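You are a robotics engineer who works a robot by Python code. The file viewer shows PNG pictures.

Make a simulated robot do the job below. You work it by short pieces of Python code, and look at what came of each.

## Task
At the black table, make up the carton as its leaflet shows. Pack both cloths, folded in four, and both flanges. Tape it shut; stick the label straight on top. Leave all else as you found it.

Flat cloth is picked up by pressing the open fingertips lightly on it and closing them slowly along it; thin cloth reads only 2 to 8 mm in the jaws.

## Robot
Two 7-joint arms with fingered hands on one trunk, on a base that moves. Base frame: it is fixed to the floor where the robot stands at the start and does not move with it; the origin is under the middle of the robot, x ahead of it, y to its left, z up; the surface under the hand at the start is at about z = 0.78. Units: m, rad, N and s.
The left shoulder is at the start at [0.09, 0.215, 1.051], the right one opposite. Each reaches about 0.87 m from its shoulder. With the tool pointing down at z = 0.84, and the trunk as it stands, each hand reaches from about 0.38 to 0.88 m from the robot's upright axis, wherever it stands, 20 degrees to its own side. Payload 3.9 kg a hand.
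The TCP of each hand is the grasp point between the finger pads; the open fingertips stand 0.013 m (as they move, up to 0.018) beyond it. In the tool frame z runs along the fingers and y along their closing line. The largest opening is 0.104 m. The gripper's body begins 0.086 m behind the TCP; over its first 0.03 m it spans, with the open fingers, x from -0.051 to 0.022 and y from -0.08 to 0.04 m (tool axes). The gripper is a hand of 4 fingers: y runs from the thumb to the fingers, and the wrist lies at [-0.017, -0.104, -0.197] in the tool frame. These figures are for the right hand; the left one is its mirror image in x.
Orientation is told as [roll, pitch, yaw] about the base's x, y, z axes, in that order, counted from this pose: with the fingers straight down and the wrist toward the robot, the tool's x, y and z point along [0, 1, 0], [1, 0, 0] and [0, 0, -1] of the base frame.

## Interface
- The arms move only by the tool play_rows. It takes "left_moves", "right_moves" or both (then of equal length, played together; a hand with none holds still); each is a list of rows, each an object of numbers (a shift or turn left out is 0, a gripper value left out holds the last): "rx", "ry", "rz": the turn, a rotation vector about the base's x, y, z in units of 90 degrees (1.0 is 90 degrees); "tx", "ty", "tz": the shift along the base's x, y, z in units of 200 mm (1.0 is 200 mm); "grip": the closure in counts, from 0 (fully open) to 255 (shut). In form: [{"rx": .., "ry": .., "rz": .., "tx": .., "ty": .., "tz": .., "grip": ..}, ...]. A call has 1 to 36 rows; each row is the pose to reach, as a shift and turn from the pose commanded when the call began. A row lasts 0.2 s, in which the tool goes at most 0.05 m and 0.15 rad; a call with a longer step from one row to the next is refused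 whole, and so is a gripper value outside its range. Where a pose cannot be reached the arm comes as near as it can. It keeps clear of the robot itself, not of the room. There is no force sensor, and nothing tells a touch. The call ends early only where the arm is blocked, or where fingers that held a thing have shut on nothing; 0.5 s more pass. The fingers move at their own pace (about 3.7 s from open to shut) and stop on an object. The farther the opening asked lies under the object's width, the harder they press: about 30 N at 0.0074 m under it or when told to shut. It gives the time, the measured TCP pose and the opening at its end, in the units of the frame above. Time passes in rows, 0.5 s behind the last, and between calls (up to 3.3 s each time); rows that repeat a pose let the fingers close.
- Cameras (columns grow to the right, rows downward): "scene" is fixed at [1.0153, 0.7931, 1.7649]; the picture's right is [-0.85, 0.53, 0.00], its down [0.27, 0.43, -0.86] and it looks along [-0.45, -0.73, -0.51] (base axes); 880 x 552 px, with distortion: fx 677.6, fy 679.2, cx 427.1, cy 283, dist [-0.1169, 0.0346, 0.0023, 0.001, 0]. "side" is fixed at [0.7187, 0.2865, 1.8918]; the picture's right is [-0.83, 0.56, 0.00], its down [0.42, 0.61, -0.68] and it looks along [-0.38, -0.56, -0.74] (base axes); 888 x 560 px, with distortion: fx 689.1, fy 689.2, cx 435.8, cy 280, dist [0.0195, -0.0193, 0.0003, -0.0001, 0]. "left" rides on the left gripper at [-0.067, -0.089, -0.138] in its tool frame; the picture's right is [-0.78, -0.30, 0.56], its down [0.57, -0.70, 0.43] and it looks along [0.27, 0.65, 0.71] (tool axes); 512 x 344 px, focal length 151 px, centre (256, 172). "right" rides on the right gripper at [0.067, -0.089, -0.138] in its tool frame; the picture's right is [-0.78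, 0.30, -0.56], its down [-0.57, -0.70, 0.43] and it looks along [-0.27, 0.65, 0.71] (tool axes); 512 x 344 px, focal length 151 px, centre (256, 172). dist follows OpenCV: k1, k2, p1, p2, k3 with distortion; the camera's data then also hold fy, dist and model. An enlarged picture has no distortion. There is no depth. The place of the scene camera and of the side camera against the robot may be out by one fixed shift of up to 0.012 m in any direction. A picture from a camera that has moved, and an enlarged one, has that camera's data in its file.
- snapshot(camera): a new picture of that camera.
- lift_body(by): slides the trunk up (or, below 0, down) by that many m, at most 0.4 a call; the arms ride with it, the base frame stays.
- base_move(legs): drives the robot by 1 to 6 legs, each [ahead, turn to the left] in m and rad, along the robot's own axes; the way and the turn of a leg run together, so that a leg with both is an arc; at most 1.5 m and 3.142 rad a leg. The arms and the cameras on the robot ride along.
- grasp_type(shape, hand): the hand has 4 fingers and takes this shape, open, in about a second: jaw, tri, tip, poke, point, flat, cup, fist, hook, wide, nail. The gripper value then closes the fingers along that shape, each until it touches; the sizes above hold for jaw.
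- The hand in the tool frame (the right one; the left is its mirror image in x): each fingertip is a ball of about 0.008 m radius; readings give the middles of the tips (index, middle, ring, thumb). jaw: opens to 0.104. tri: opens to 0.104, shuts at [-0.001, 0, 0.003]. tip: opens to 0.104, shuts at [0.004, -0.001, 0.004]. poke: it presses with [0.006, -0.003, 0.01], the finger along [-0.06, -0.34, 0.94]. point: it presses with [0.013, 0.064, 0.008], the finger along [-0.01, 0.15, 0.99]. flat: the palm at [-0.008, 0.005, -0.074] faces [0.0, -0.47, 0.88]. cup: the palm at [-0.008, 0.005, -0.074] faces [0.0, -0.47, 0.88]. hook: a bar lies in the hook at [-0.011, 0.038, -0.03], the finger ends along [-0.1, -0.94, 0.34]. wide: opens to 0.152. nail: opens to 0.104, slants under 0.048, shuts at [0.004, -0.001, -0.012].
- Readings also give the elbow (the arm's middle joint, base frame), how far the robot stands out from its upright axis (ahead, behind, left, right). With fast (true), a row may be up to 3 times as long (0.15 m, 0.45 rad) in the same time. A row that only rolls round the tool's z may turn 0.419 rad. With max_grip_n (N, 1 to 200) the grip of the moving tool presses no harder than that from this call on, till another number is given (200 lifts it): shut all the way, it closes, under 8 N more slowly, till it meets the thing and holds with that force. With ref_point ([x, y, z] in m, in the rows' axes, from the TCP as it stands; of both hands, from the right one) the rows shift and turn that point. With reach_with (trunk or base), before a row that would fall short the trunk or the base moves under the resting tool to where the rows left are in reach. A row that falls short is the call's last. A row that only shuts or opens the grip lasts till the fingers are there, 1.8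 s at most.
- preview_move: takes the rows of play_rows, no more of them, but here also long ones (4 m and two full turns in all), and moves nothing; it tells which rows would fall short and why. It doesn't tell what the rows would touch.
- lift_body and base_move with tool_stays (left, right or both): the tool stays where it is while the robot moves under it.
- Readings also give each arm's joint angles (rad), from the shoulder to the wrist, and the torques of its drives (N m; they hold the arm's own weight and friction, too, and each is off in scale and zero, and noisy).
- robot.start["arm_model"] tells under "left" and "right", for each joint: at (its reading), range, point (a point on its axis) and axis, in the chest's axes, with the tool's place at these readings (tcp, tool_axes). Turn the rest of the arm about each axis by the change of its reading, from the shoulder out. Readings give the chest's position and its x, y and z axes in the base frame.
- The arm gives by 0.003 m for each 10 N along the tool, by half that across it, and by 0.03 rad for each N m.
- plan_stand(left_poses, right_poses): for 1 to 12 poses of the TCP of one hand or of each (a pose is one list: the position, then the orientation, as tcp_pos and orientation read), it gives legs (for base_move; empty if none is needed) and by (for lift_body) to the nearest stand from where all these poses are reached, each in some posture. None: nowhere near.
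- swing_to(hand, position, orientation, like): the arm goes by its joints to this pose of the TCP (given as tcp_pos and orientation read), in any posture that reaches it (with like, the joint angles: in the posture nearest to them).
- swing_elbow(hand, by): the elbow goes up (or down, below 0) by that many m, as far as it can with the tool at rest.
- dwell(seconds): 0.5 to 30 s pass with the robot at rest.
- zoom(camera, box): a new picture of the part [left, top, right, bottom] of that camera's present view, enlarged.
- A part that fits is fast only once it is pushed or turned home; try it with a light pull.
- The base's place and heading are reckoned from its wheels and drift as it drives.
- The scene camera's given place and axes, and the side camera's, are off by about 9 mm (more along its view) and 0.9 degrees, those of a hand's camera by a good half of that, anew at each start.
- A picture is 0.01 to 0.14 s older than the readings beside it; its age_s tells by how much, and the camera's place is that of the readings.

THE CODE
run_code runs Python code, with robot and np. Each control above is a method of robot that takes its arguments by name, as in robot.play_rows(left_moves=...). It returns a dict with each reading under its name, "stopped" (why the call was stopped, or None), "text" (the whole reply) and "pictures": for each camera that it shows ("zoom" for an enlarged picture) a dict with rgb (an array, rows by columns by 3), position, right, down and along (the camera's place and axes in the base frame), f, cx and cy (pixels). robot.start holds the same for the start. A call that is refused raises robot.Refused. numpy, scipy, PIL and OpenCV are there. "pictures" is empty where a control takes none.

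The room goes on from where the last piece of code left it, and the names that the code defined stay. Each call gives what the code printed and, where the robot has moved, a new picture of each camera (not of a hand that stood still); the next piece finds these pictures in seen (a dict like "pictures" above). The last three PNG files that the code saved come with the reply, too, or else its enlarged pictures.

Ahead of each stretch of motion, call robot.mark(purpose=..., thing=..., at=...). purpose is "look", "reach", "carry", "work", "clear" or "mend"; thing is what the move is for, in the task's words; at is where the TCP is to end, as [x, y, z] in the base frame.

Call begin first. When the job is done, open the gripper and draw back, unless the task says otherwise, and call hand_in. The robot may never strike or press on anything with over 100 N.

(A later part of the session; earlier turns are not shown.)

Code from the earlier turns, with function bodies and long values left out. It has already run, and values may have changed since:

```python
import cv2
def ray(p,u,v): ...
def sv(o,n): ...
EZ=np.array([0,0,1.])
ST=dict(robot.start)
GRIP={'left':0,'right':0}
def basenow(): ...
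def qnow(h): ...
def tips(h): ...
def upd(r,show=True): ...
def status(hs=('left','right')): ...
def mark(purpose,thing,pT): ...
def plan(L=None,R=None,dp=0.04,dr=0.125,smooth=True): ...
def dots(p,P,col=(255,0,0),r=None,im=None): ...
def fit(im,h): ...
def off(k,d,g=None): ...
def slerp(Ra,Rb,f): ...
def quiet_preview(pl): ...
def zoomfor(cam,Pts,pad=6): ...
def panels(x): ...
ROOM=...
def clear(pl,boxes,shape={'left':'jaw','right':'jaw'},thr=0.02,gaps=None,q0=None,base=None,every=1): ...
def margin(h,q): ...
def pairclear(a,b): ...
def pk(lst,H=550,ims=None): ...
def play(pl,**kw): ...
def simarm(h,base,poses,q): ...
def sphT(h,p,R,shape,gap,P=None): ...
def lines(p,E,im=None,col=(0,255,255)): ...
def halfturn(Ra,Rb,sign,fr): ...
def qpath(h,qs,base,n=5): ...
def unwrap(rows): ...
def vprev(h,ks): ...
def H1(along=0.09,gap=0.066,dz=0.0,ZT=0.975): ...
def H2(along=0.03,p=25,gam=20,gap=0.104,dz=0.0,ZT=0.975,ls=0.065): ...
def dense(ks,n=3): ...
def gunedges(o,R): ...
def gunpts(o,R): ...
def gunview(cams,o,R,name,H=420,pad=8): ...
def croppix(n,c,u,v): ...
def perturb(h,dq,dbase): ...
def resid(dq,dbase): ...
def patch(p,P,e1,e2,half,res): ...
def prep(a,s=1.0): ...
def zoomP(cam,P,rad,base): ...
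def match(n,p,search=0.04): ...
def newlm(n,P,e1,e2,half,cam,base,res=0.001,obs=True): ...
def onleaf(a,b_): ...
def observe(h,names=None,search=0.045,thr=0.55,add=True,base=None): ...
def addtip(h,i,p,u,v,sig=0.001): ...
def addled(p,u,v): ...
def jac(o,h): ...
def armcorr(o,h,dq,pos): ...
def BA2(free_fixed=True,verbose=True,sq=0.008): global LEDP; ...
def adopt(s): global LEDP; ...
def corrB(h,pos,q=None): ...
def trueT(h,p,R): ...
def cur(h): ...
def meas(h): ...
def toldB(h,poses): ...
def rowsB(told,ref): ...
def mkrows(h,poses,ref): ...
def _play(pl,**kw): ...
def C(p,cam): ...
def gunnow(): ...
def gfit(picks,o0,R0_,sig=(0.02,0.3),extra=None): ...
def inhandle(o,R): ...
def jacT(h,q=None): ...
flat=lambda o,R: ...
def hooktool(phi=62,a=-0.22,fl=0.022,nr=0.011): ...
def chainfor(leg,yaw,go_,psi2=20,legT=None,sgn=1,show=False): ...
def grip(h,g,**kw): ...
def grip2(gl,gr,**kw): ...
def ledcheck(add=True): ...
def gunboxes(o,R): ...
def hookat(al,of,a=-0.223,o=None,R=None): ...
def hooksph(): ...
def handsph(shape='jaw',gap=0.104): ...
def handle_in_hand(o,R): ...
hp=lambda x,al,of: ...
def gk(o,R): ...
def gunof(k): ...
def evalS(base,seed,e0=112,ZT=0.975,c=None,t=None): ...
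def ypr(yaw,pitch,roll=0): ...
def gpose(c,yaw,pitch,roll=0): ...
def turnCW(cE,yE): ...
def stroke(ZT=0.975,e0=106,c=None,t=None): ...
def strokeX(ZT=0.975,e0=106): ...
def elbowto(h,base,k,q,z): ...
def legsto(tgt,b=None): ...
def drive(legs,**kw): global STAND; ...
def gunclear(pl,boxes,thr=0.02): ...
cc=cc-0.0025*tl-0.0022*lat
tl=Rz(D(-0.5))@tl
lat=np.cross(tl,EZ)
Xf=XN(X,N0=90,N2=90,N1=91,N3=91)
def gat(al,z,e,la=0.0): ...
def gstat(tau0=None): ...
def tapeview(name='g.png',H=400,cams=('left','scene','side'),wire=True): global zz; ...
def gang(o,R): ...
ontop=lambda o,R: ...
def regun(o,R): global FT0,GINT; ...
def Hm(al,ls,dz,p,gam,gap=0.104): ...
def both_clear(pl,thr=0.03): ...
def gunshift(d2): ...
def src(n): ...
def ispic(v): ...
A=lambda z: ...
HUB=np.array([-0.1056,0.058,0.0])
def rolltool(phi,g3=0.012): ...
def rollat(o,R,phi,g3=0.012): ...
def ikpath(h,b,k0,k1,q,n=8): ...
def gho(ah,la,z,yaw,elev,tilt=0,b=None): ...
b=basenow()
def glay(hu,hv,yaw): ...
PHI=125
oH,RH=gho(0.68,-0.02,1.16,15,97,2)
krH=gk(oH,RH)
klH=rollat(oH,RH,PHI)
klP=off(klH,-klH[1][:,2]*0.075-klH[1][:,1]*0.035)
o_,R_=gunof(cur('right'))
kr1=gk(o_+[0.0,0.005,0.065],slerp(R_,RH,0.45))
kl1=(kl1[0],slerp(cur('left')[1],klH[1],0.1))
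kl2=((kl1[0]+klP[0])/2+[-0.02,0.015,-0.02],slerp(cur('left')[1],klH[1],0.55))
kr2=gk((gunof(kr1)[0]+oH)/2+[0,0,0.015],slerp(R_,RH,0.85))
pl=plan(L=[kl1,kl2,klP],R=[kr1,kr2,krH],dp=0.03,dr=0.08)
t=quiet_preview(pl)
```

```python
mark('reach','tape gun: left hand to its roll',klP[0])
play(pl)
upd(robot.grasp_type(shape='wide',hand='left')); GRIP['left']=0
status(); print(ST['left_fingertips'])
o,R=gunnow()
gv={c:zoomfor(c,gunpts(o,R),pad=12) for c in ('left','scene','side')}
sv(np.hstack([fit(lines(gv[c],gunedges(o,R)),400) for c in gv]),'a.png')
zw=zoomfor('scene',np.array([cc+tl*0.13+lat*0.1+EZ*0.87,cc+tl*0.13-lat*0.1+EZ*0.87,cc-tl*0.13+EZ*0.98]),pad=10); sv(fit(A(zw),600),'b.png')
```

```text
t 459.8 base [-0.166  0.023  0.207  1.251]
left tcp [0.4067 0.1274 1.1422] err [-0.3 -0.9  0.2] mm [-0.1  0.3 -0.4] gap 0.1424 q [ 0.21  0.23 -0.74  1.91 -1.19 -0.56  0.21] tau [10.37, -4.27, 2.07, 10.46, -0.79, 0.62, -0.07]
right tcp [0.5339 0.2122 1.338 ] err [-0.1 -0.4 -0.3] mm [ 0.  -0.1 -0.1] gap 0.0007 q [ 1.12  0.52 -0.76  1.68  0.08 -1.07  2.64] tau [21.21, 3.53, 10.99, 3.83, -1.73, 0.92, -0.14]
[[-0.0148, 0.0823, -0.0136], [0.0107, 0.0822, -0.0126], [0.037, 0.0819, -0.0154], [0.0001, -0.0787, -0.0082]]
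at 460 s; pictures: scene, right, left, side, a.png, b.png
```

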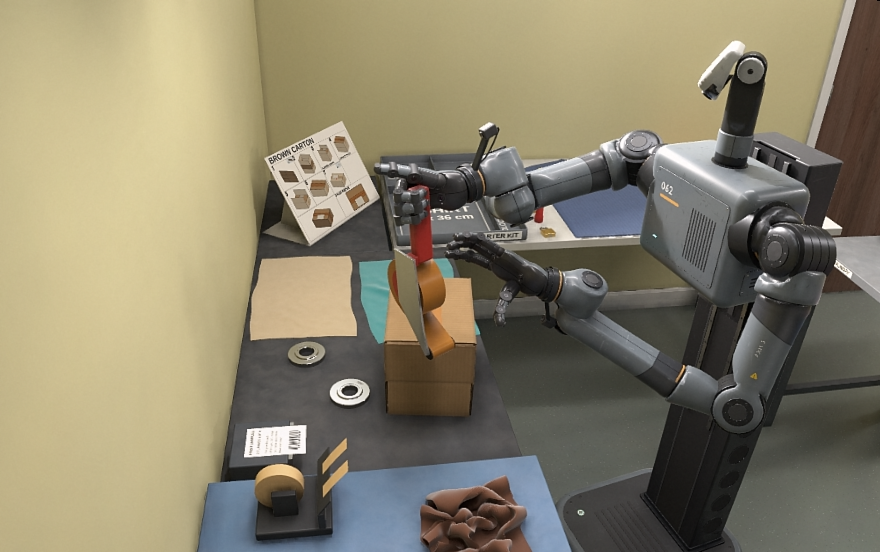

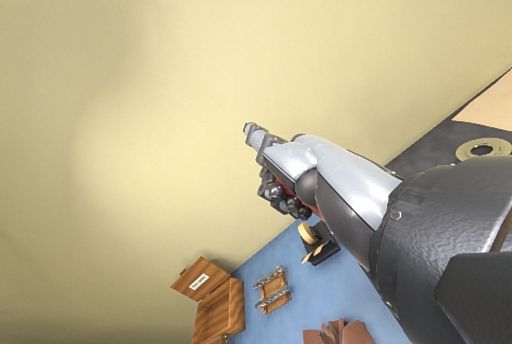

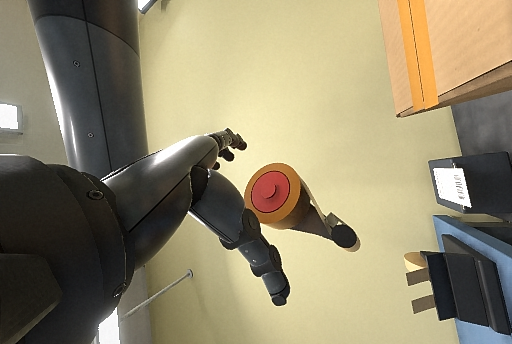

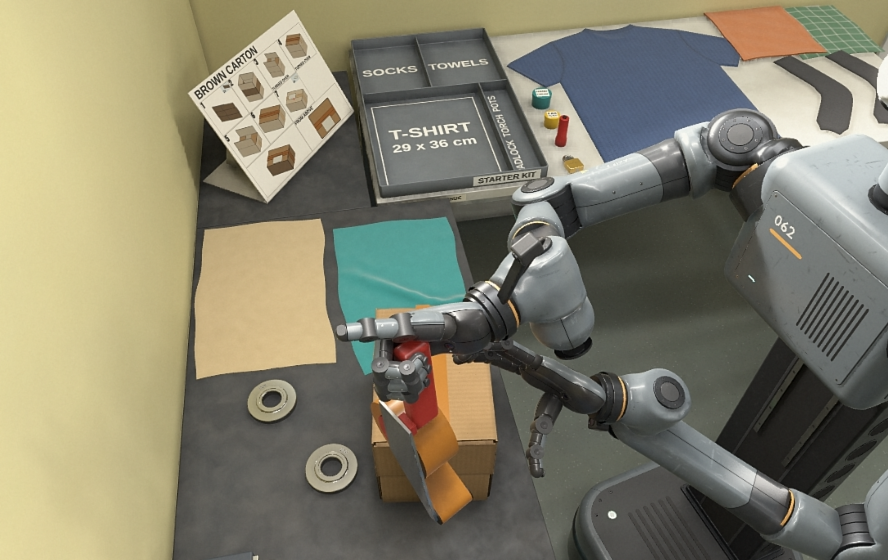

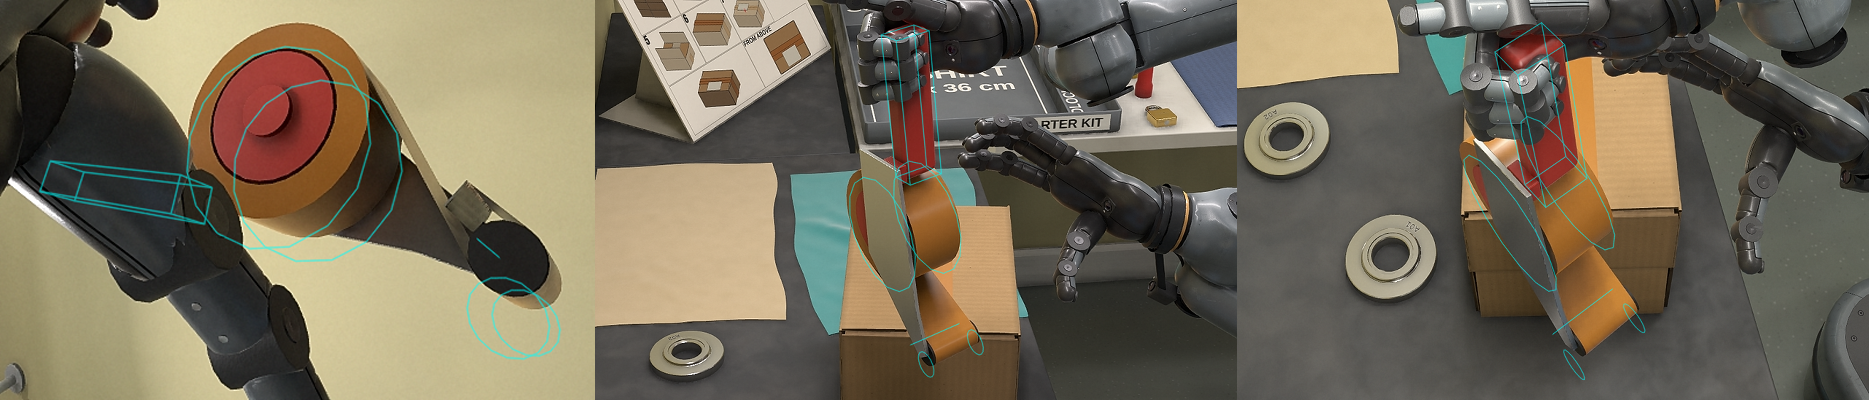

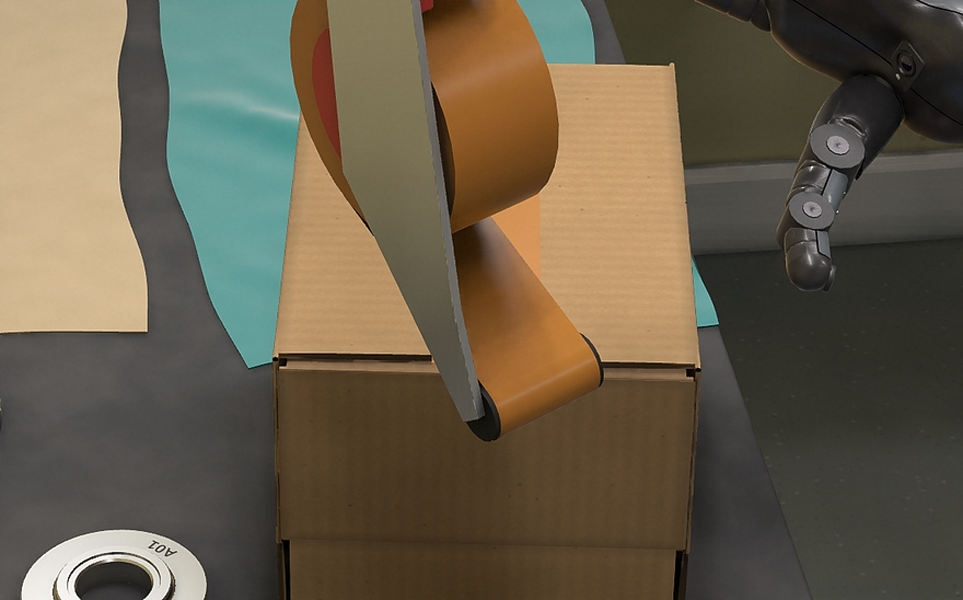

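```python
E=cc+tl*0.1317+EZ*0.9755
z1=zoomfor('left',np.array([E+lat*0.06,E-lat*0.06,E-EZ*0.05,E-tl*0.08]),pad=6)
z2=zoomfor('left',np.array([E+lat*0.1,E-lat*0.1,E-EZ*0.05,E-tl*0.27+lat*0.05,E-tl*0.27-lat*0.05]),pad=6)
sv(np.hstack([fit(A(z),600) for z in (z1,z2)]),'a.png')
z3=zoomfor('side',np.array([E+lat*0.1,E-lat*0.1,E-EZ*0.1,E-tl*0.08]),pad=6); z4=zoomfor('scene',np.array([E+lat*0.06,E-lat*0.06,E-EZ*0.05,E-tl*0.04]),pad=6)
sv(np.hstack([fit(A(z),600) for z in (z3,z4)]),'b.png')
```

```text
at 460 s; pictures: a.png, b.png
```

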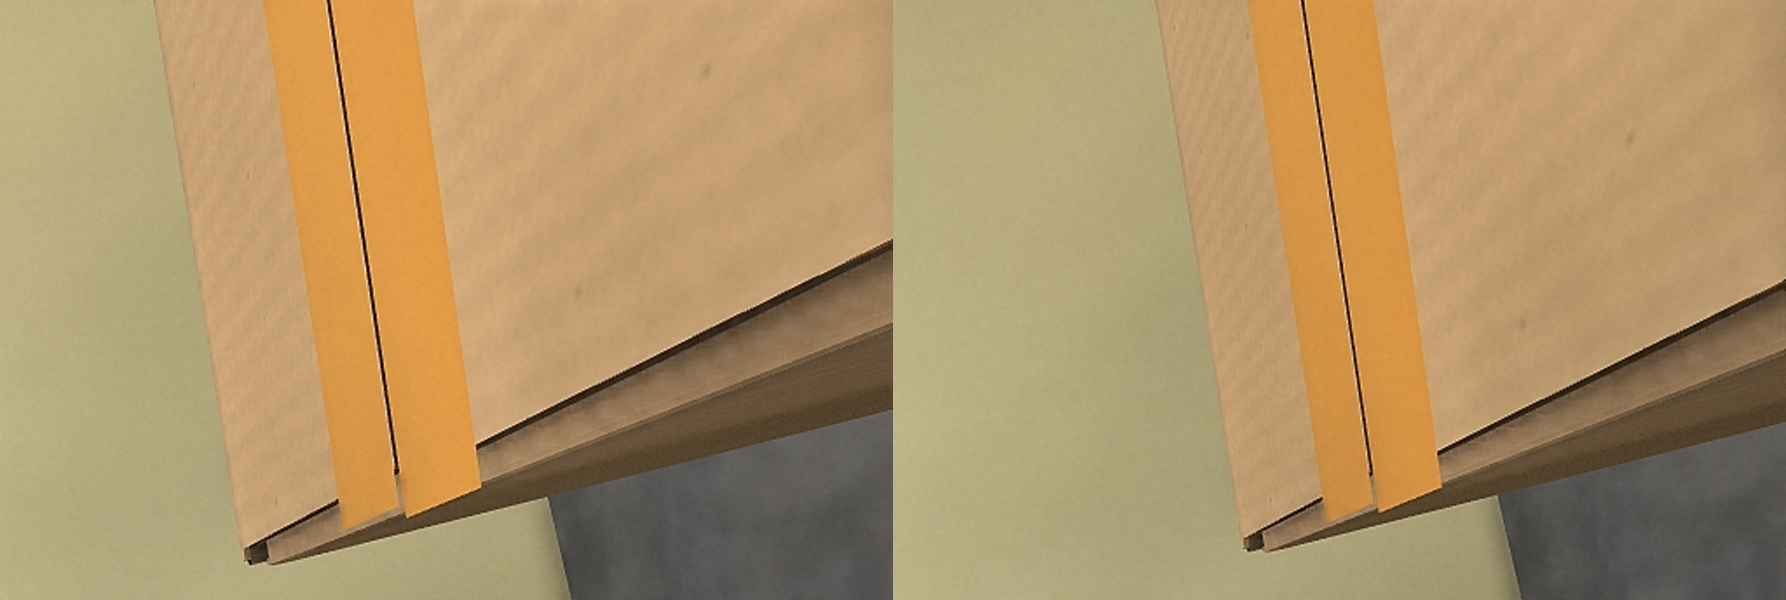

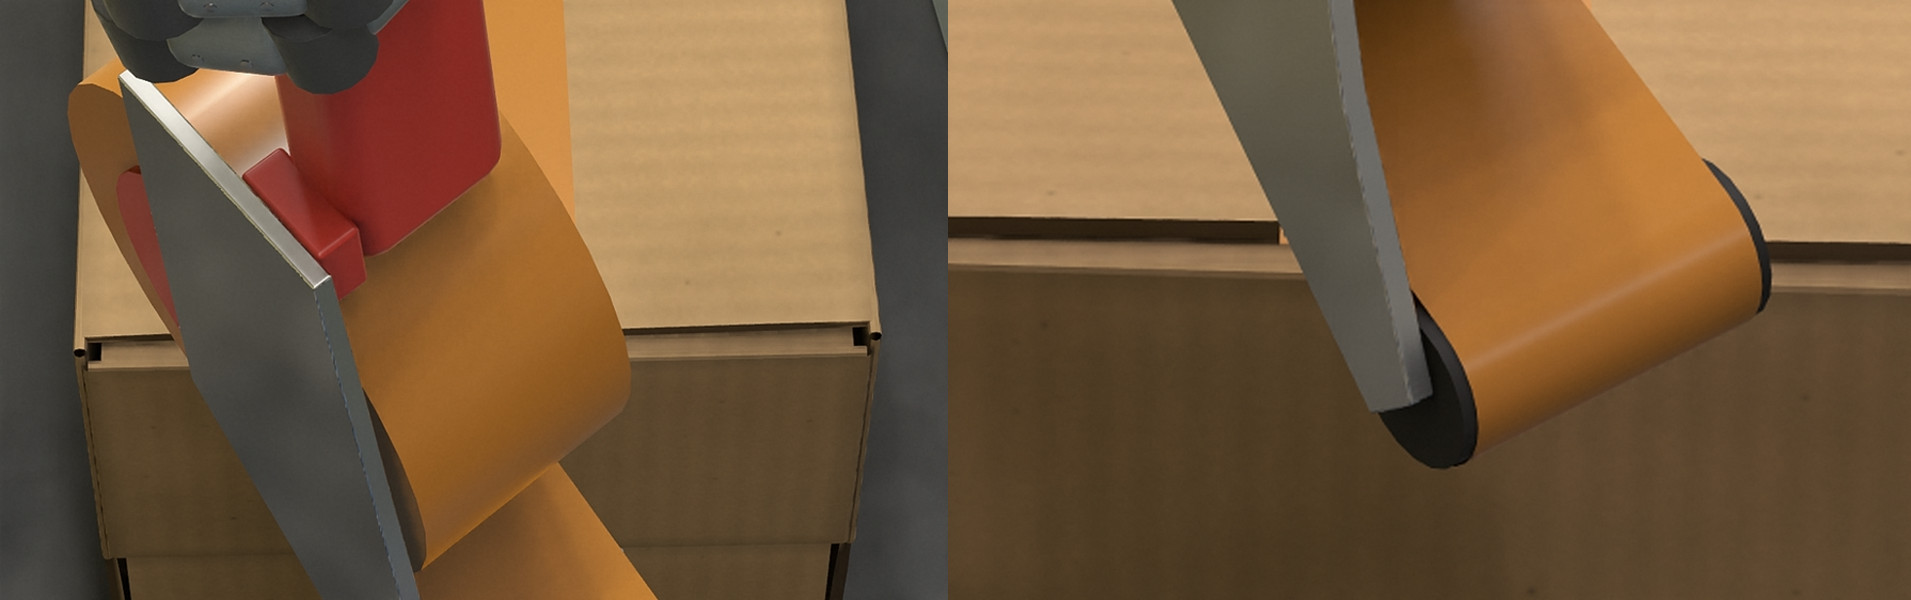

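```python
sv(fit(A(gv['left']),800),'a.png'); sv(np.hstack([fit(A(gv[c]),620) for c in ('scene','side')]),'b.png')
sv(cv2.imread('leafrect.png')[:,:,::-1].copy(),'c.png'); print(cv2.imread('leafrect.png').shape)
```

```text
(1300, 1500, 3)
at 460 s; pictures: a.png, b.png, c.png
```

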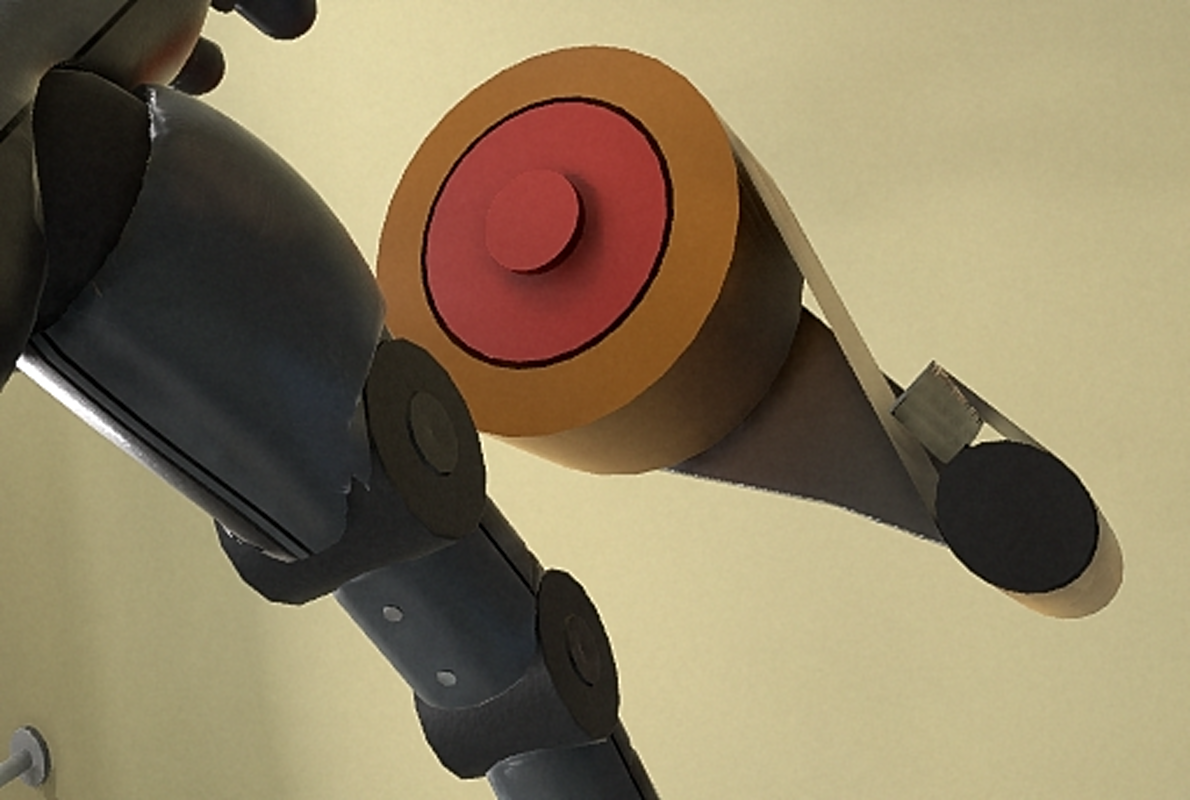

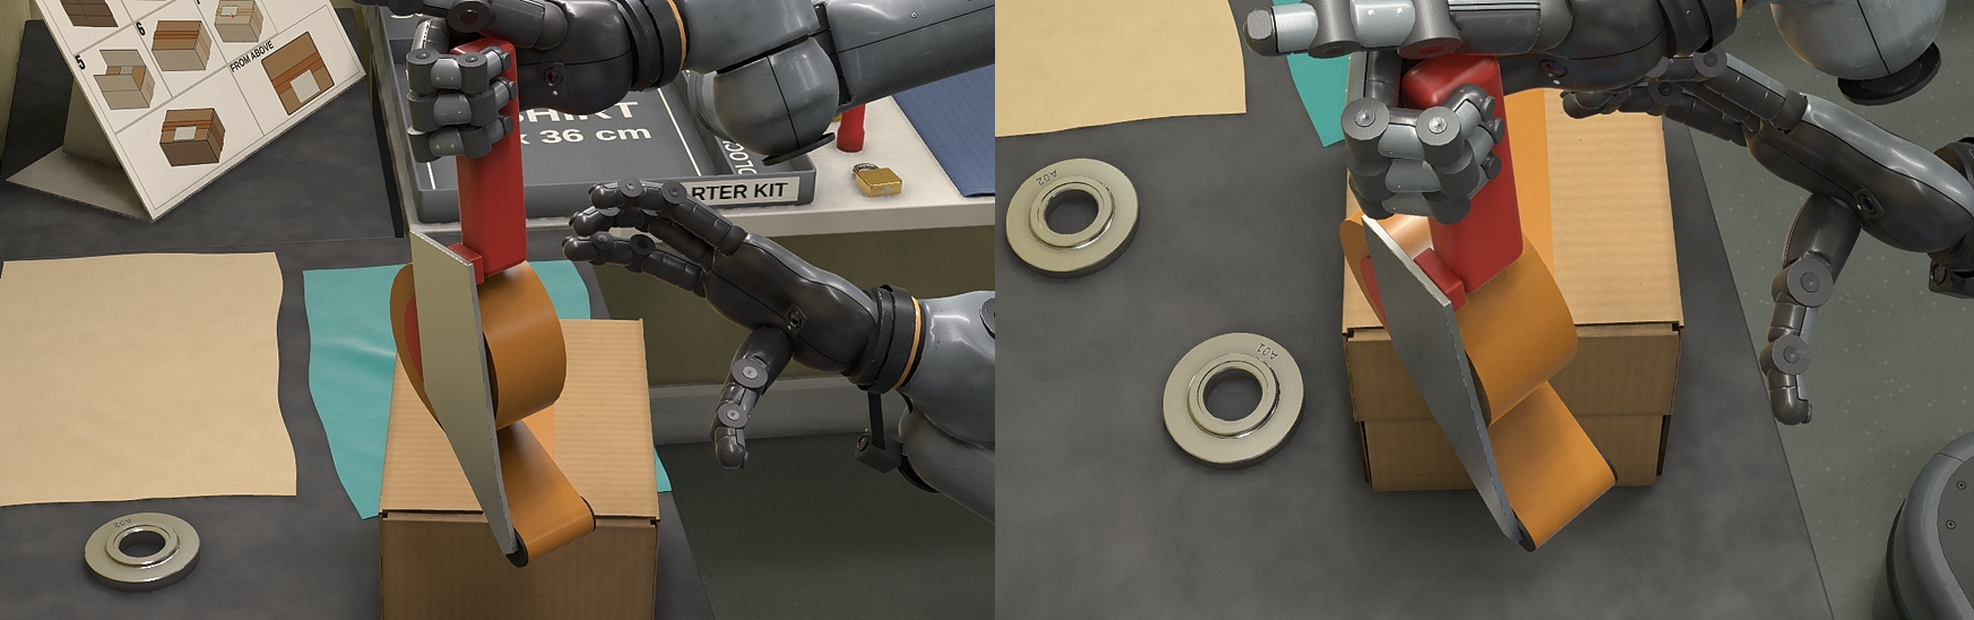

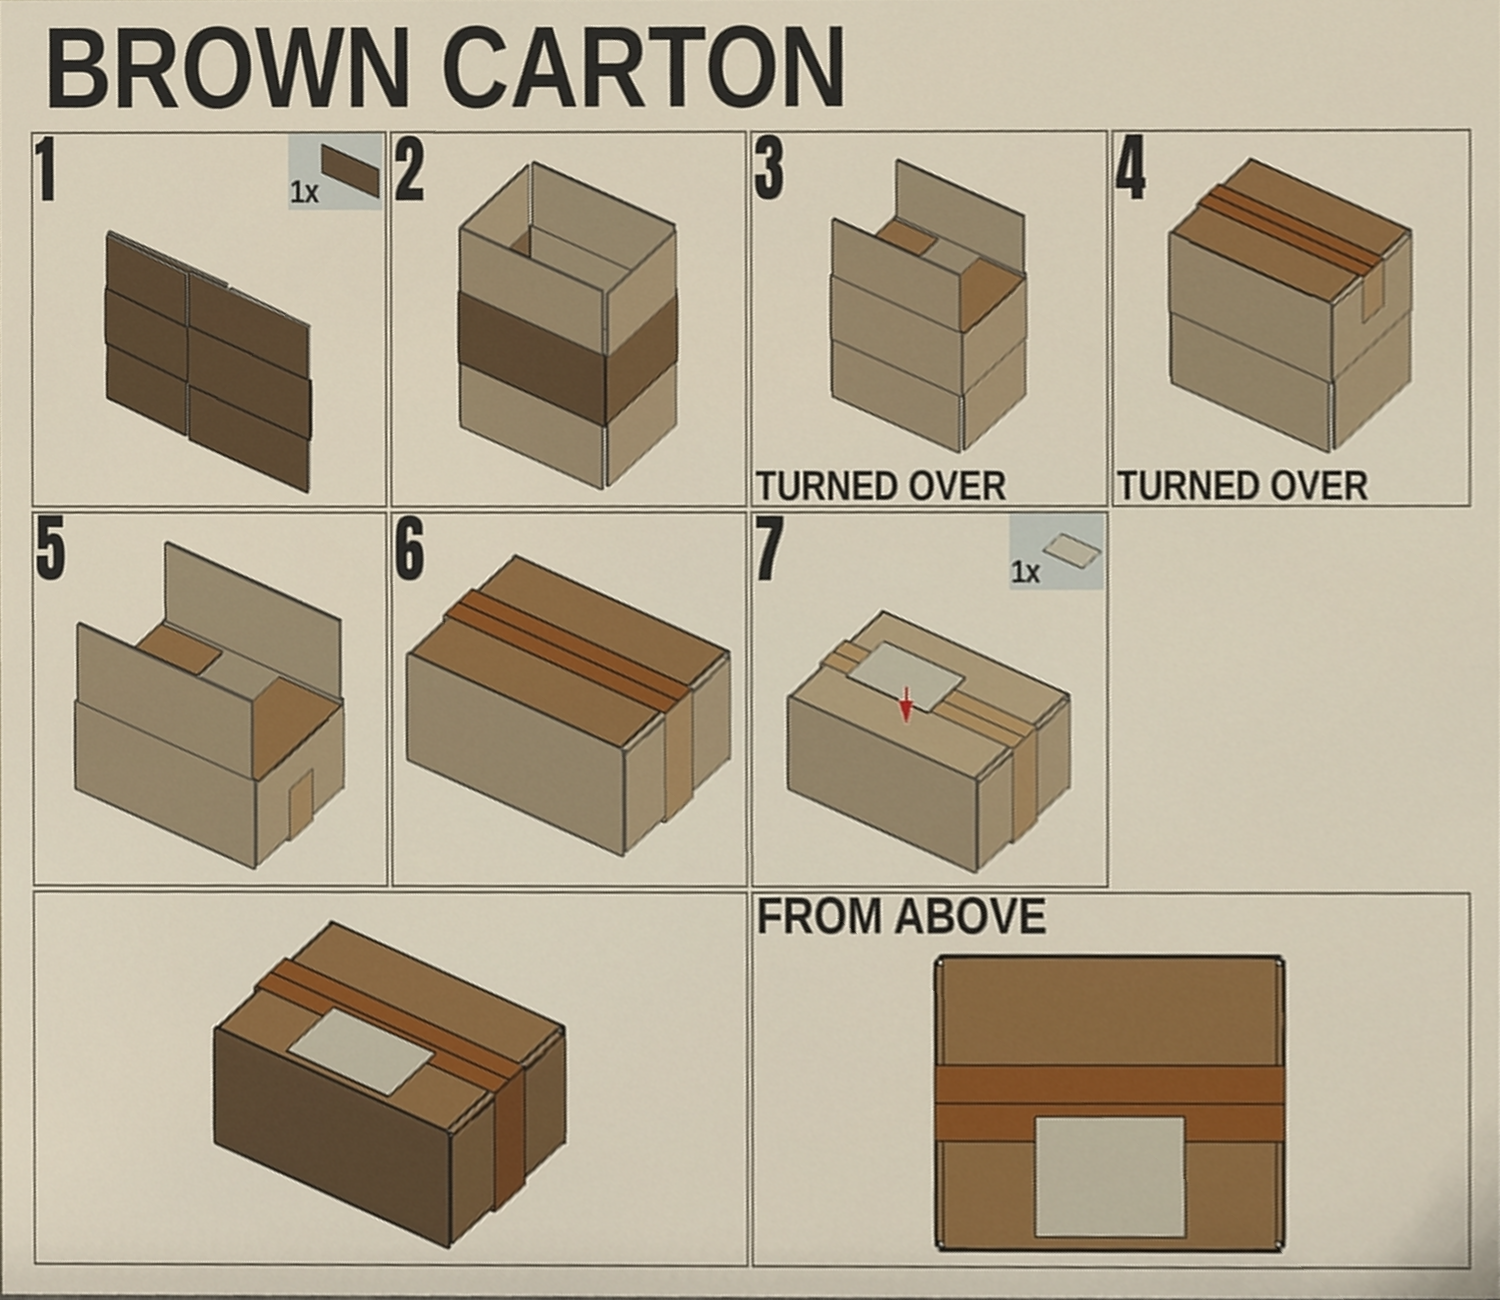

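```python
o,R=gunnow()
picks=pk([(532,221,'hub'),(1017,516,'rol')],H=800,ims=[gv['left']])+pk([(414,231,'pT'),(470,264,'pL'),(1366,218,'pT'),(1447,305,'pL'),(515,548,'rolF')],H=620,ims=[gv['scene'],gv['side']])
o2,R2=gfit(picks,o,R,sig=(0.05,0.5))
handle_in_hand(o2,R2)
sv(np.hstack([fit(lines(gv[c],gunedges(o2,R2)),400) for c in gv]),'a.png')
def ongun(p,u,v,g3,o,R):
    oc,d=ray(p,u,v); oc=R.T@(oc-o); d=R.T@d; return oc+d*(g3-oc[2])/d[2]
for nm,(u,v),g3 in [('blade tip',(934,360),0.026),('blade root',(892,413),0.026),('roller rim',(937,505),0.0277),('roller rim',(1098,525),0.0277),('roll rim',(600,46),0.024),('roll rim',(505,436),0.024),('roll rim',(738,200),0.024),('roll rim',(380,260),0.024)]:
    q=pk([(u,v,0)],H=800,ims=[gv['left']])[0]; P=ongun(q[0],q[1],q[2],g3,o2,R2); print(nm,np.round(P,4),round(np.hypot(*P[:2]),4),round(np.hypot(*(P-HUB)[:2]),4))
```

```text
res [-4.3  0.5  0.2  0.4 -1.5  3.1  1.1  1.6 -1.2 -1.1  1.  -1.5 -0.9 -0.1]
  a -0.17 x -0.119 along 0.005 off 0.014
  a -0.20 x -0.089 along 0.002 off 0.012
  a -0.23 x -0.059 along -0.000 off 0.011
  a -0.26 x -0.029 along -0.002 off 0.009
  a -0.29 x 0.001 along -0.005 off 0.008
  g3 in (along,off) [-0.89 -0.45]
  tips [[0.007, -0.007, 0.027], [-0.011, -0.008, 0.025], [-0.03, -0.003, 0.028], [0.052, 0.052, 0.009]]
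blade tip [-0.0119  0.0266  0.026 ] 0.0291 0.0989
blade root [-0.0195  0.0165  0.026 ] 0.0255 0.0956
roller rim [-0.0122  0.001   0.0277] 0.0122 0.1094
roller rim [0.0113 0.0005 0.0277] 0.0113 0.1303
roll rim [-0.0908  0.1091  0.024 ] 0.1419 0.0532
roll rim [-0.1051  0.0068  0.024 ] 0.1053 0.0512
roll rim [-0.0511  0.0619  0.024 ] 0.0803 0.0546
roll rim [-0.1541  0.0513  0.024 ] 0.1625 0.049
at 460 s; pictures: a.png
```

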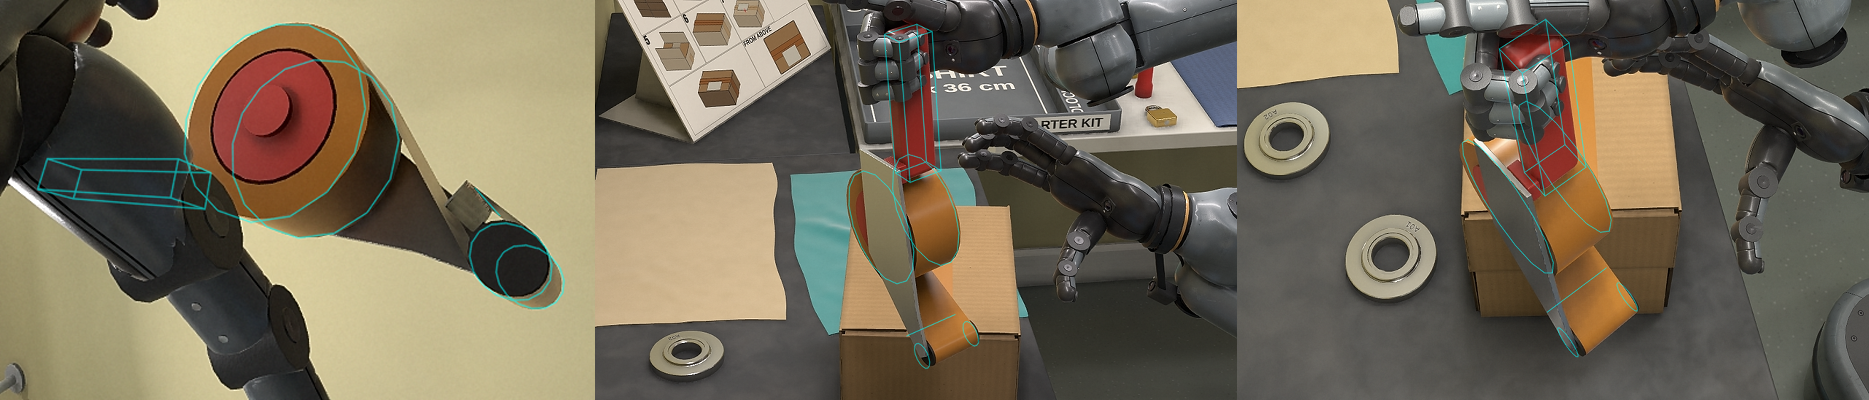

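```python
regun(o2,R2); o,R=gunnow()
kl=rollat(o,R,PHI,0.009); kq=off(kl,-kl[1][:,2]*0.022)
pl=plan(L=[kq,kl],dp=0.02,dr=0.06); 
Sr=sphT('right',*cur('right'),'hook',0,simarm('right',basenow(),[cur('right')],qnow('right'))[0][3])
print([round(pairclear(Sr,sphT('left',*k[:2],'jaw',0.145))[0]*1000) for k in pl['left']])
mark('mend','tape gun: hold its roll to grip the handle anew',kl[0])
play(pl)
Tt=(tips('left')-o)@R-HUB; print(np.round(np.c_[np.hypot(Tt[:,0],Tt[:,1]),np.degrees(np.arctan2(Tt[:,1],Tt[:,0])),Tt[:,2]],3))
gv={c:zoomfor(c,np.array([o+R@(HUB+d) for d in 0.085*np.r_[np.eye(3),-np.eye(3)]]),pad=6) for c in ('left','scene','side')}
sv(np.hstack([fit(A(gv[c]),400) for c in gv]),'a.png')
```

```text
[52, 55, 56, 59, 65, 68]
[[  0.085 111.154   0.027]
 [  0.084 128.556   0.026]
 [  0.089 145.582   0.03 ]
 [  0.085 -51.547   0.026]]
at 462 s; pictures: scene, left, side, a.png
```

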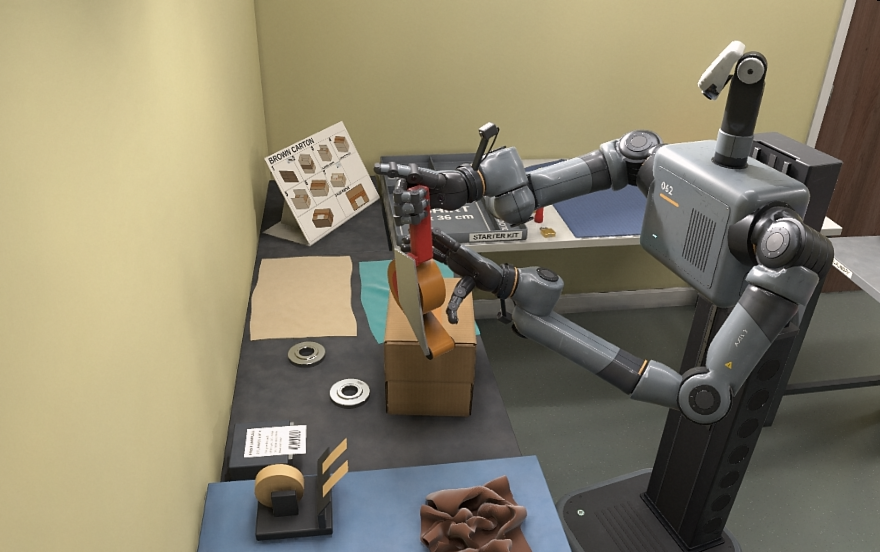

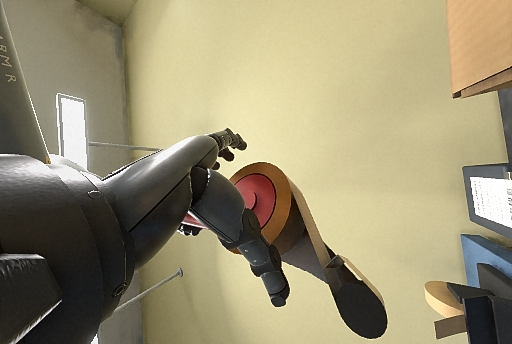

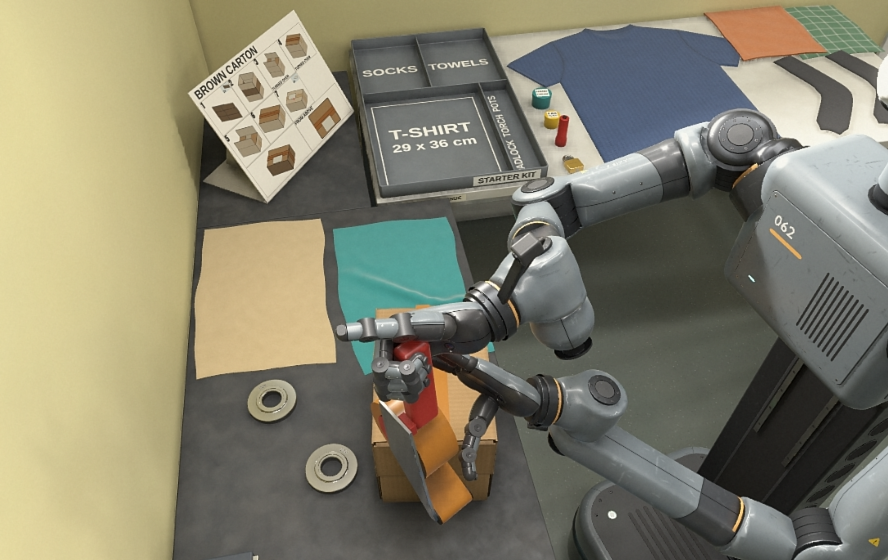

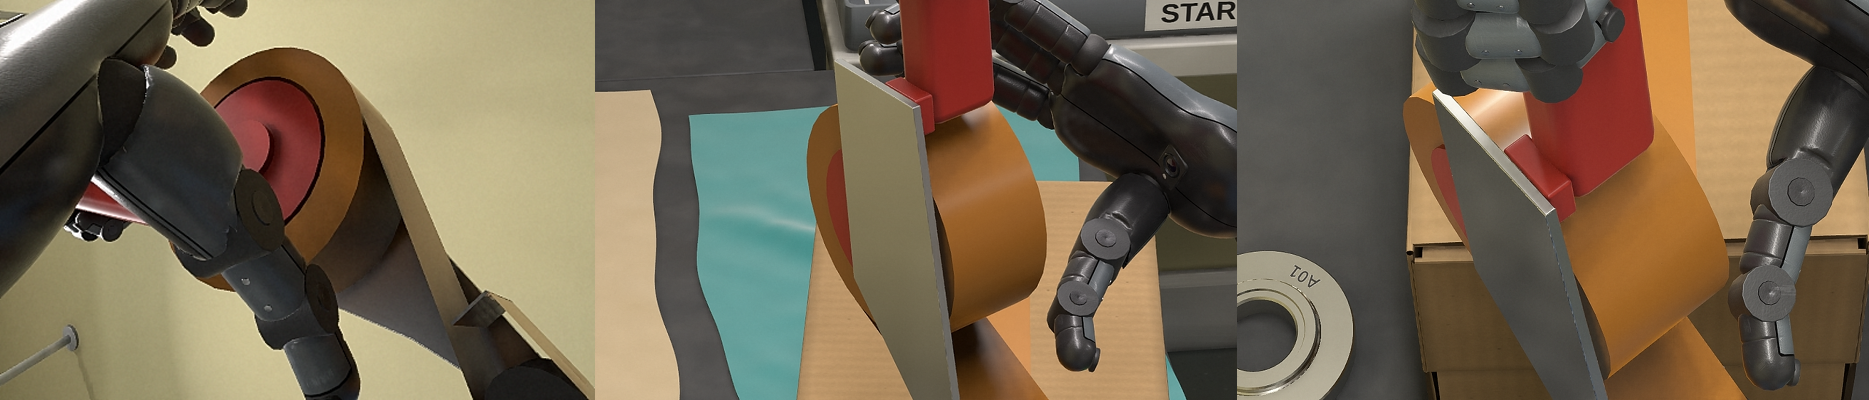

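```python
tauL=np.array(ST['left_joint torques'])
r=grip('left',130,max_grip_n=30)
def rolltips():
    o,R=gunnow(); Tt=(tips('left')-o)@R-HUB; print(np.round(np.c_[np.hypot(Tt[:,0],Tt[:,1]),np.degrees(np.arctan2(Tt[:,1],Tt[:,0])),Tt[:,2]],3).tolist())
status(); rolltips(); print(ST['left_fingertips'])
gv={c:zoomfor(c,np.array([o+R@(HUB+d) for d in 0.085*np.r_[np.eye(3),-np.eye(3)]]),pad=6) for c in ('left','scene','side')}
sv(np.hstack([fit(lines(gv[c],gunedges(o,R)),400) for c in gv]),'a.png')
```

```text
t 464.2 base [-0.166  0.023  0.207  1.251]
left tcp [0.4903 0.1224 1.155 ] err [-0.3 -0.8  0.2] mm [-0.2  0.2  0.3] gap 0.0931 q [ 0.5   0.22 -0.72  1.62 -1.2  -0.59  0.46] tau [14.69, -3.9, 4.26, 10.49, -1.14, 0.68, -0.35]
right tcp [0.5343 0.2125 1.3387] err [ 0.2 -0.1  0.4] mm [-0.  -0.2 -0.2] gap 0.0007 q [ 1.12  0.52 -0.76  1.67  0.08 -1.07  2.64] tau [20.15, 3.3, 9.54, 3.93, -1.08, 0.75, -0.27]
[[0.059, 106.955, 0.009], [0.058, 130.074, 0.009], [0.06, 152.907, 0.013], [0.06, -48.76, 0.013]]
[[-0.0121, 0.0556, 0.004], [0.0112, 0.0581, 0.0035], [0.0339, 0.0525, -0.0002], [-0.0006, -0.0598, 0.0007]]
at 464 s; pictures: scene, left, side, a.png
```

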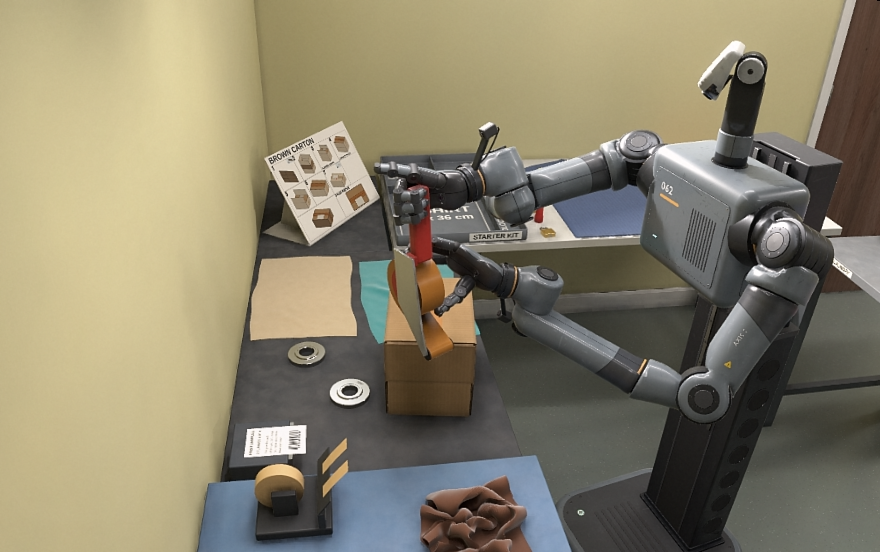

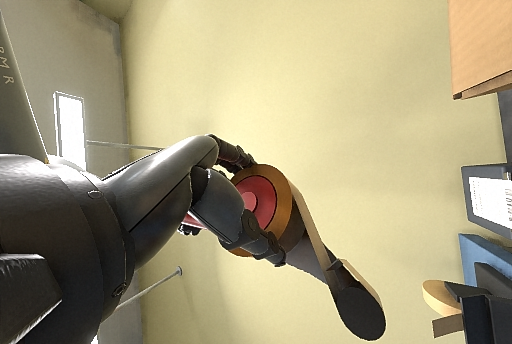

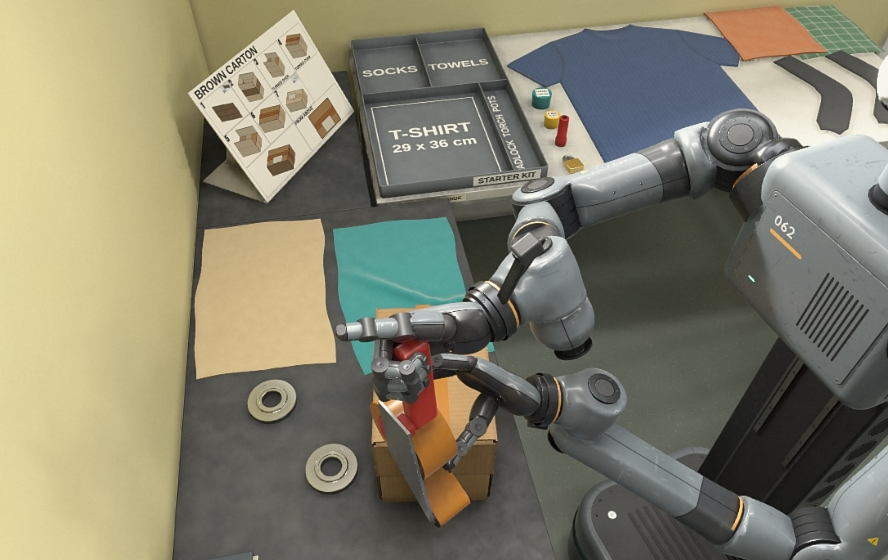

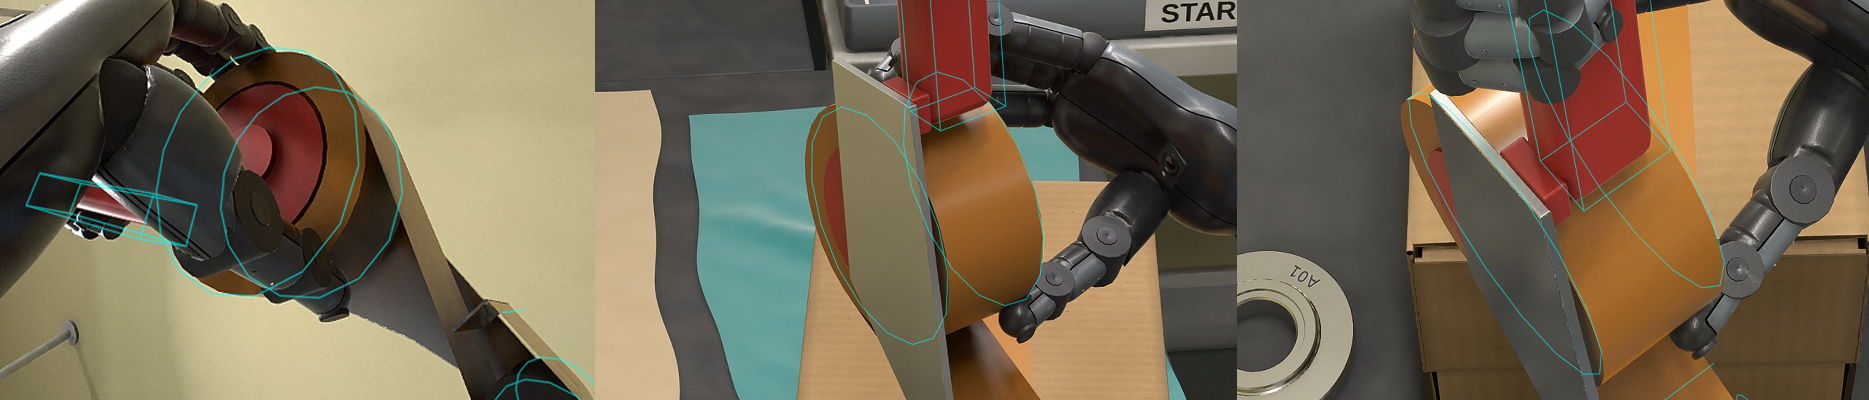

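```python
pL_,RL_=meas('left'); o,R=gunnow(); GINL=(RL_.T@(o-pL_),RL_.T@R)
def gunL(): p,R=meas('left'); return p+R@GINL[0],R@GINL[1]
r=grip('right',170)
status(); rolltips(); handle_in_hand(o,R)
gv={c:zoomfor(c,gunpts(o,R),pad=12) for c in ('left','scene','side')}
sv(np.hstack([fit(lines(gv[c],gunedges(o,R)),400) for c in gv]),'a.png')
```

```text
t 465.5 base [-0.166  0.023  0.207  1.251]
left tcp [0.4902 0.1211 1.1546] err [-0.4 -2.2 -0.1] mm [ 0.3 -0.1 -1.4] gap 0.0927 q [ 0.5   0.24 -0.72  1.62 -1.2  -0.56  0.48] tau [14.98, -2.3, 7.4, 11.29, -1.3, -0.84, -0.43]
right tcp [0.5335 0.2135 1.3393] err [-0.6  0.8  1. ] mm [ 0.4 -0.1  1. ] gap 0.0154 q [ 1.12  0.53 -0.76  1.68  0.1  -1.05  2.63] tau [17.54, 5.3, 9.92, 2.31, -1.56, -0.29, -0.29]
[[0.061, 105.969, 0.013], [0.06, 128.276, 0.013], [0.06, 150.98, 0.016], [0.058, -48.055, 0.011]]
  a -0.17 x -0.119 along 0.005 off 0.013
  a -0.20 x -0.089 along 0.002 off 0.012
  a -0.23 x -0.059 along -0.000 off 0.010
  a -0.26 x -0.029 along -0.003 off 0.009
  a -0.29 x 0.001 along -0.005 off 0.008
  g3 in (along,off) [-0.9  -0.43]
  tips [[0.009, 0.023, 0.031], [-0.011, 0.028, 0.032], [-0.031, 0.019, 0.031], [0.05, 0.052, 0.008]]
at 466 s; pictures: scene, right, side, a.png
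```

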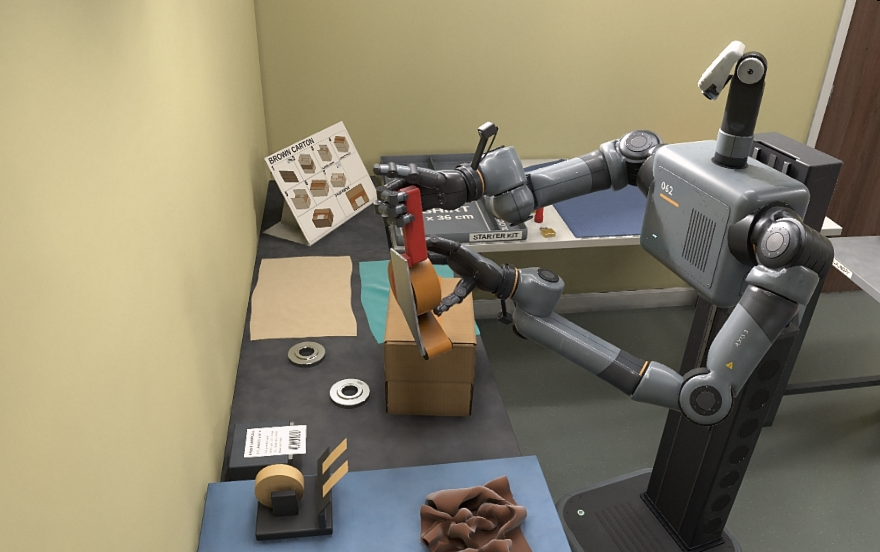

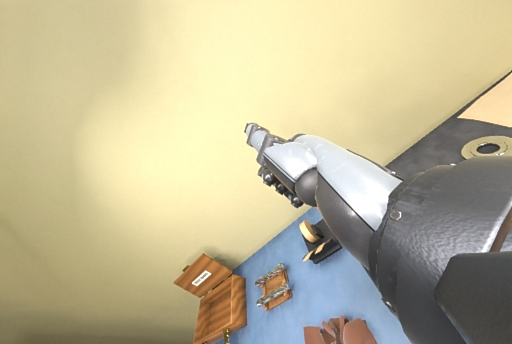

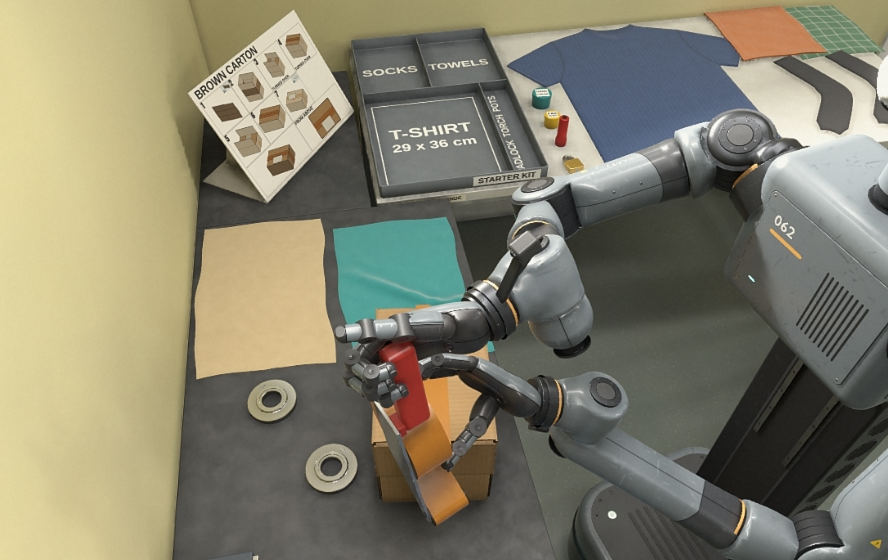

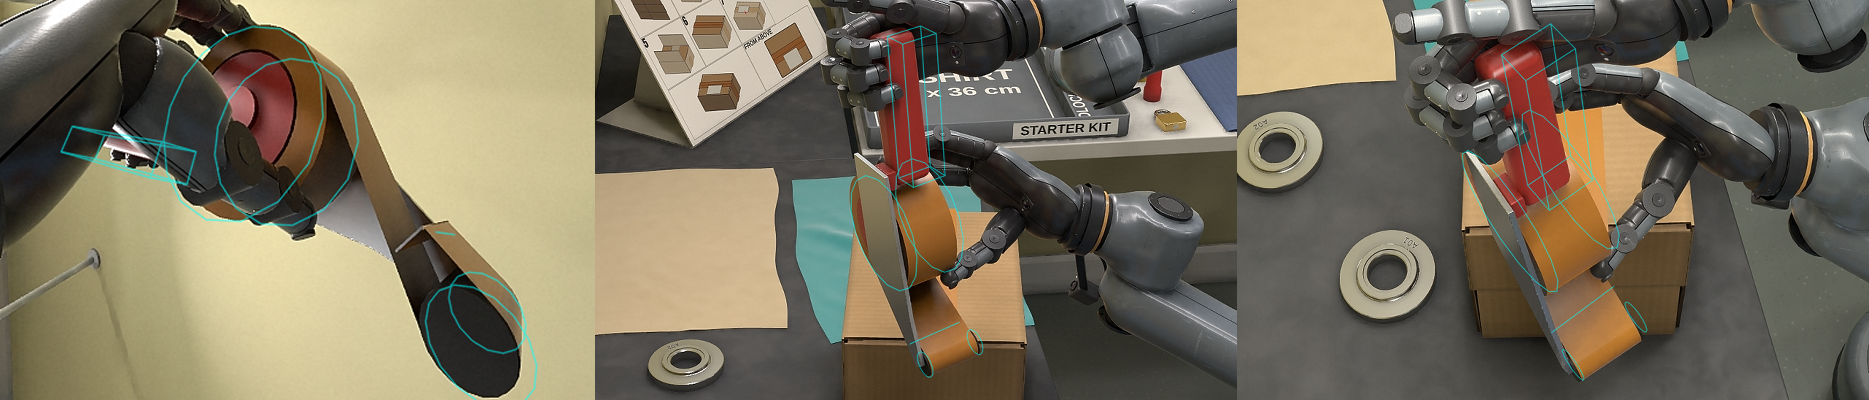

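```python
sv(np.hstack([fit(A(gv[c]),620) for c in ('scene','side')]),'b.png'); sv(fit(A(gv['left']),800),'a.png')
zt=[zoomfor(c,np.vstack([tips('left'),o+R@HUB]),pad=10) for c in ('left','scene','side')]
sv(np.hstack([fit(dots(z,tips('left'),r=0.008),410) for z in zt]),'c.png')
```

```text
at 466 s; pictures: b.png, a.png, c.png
```

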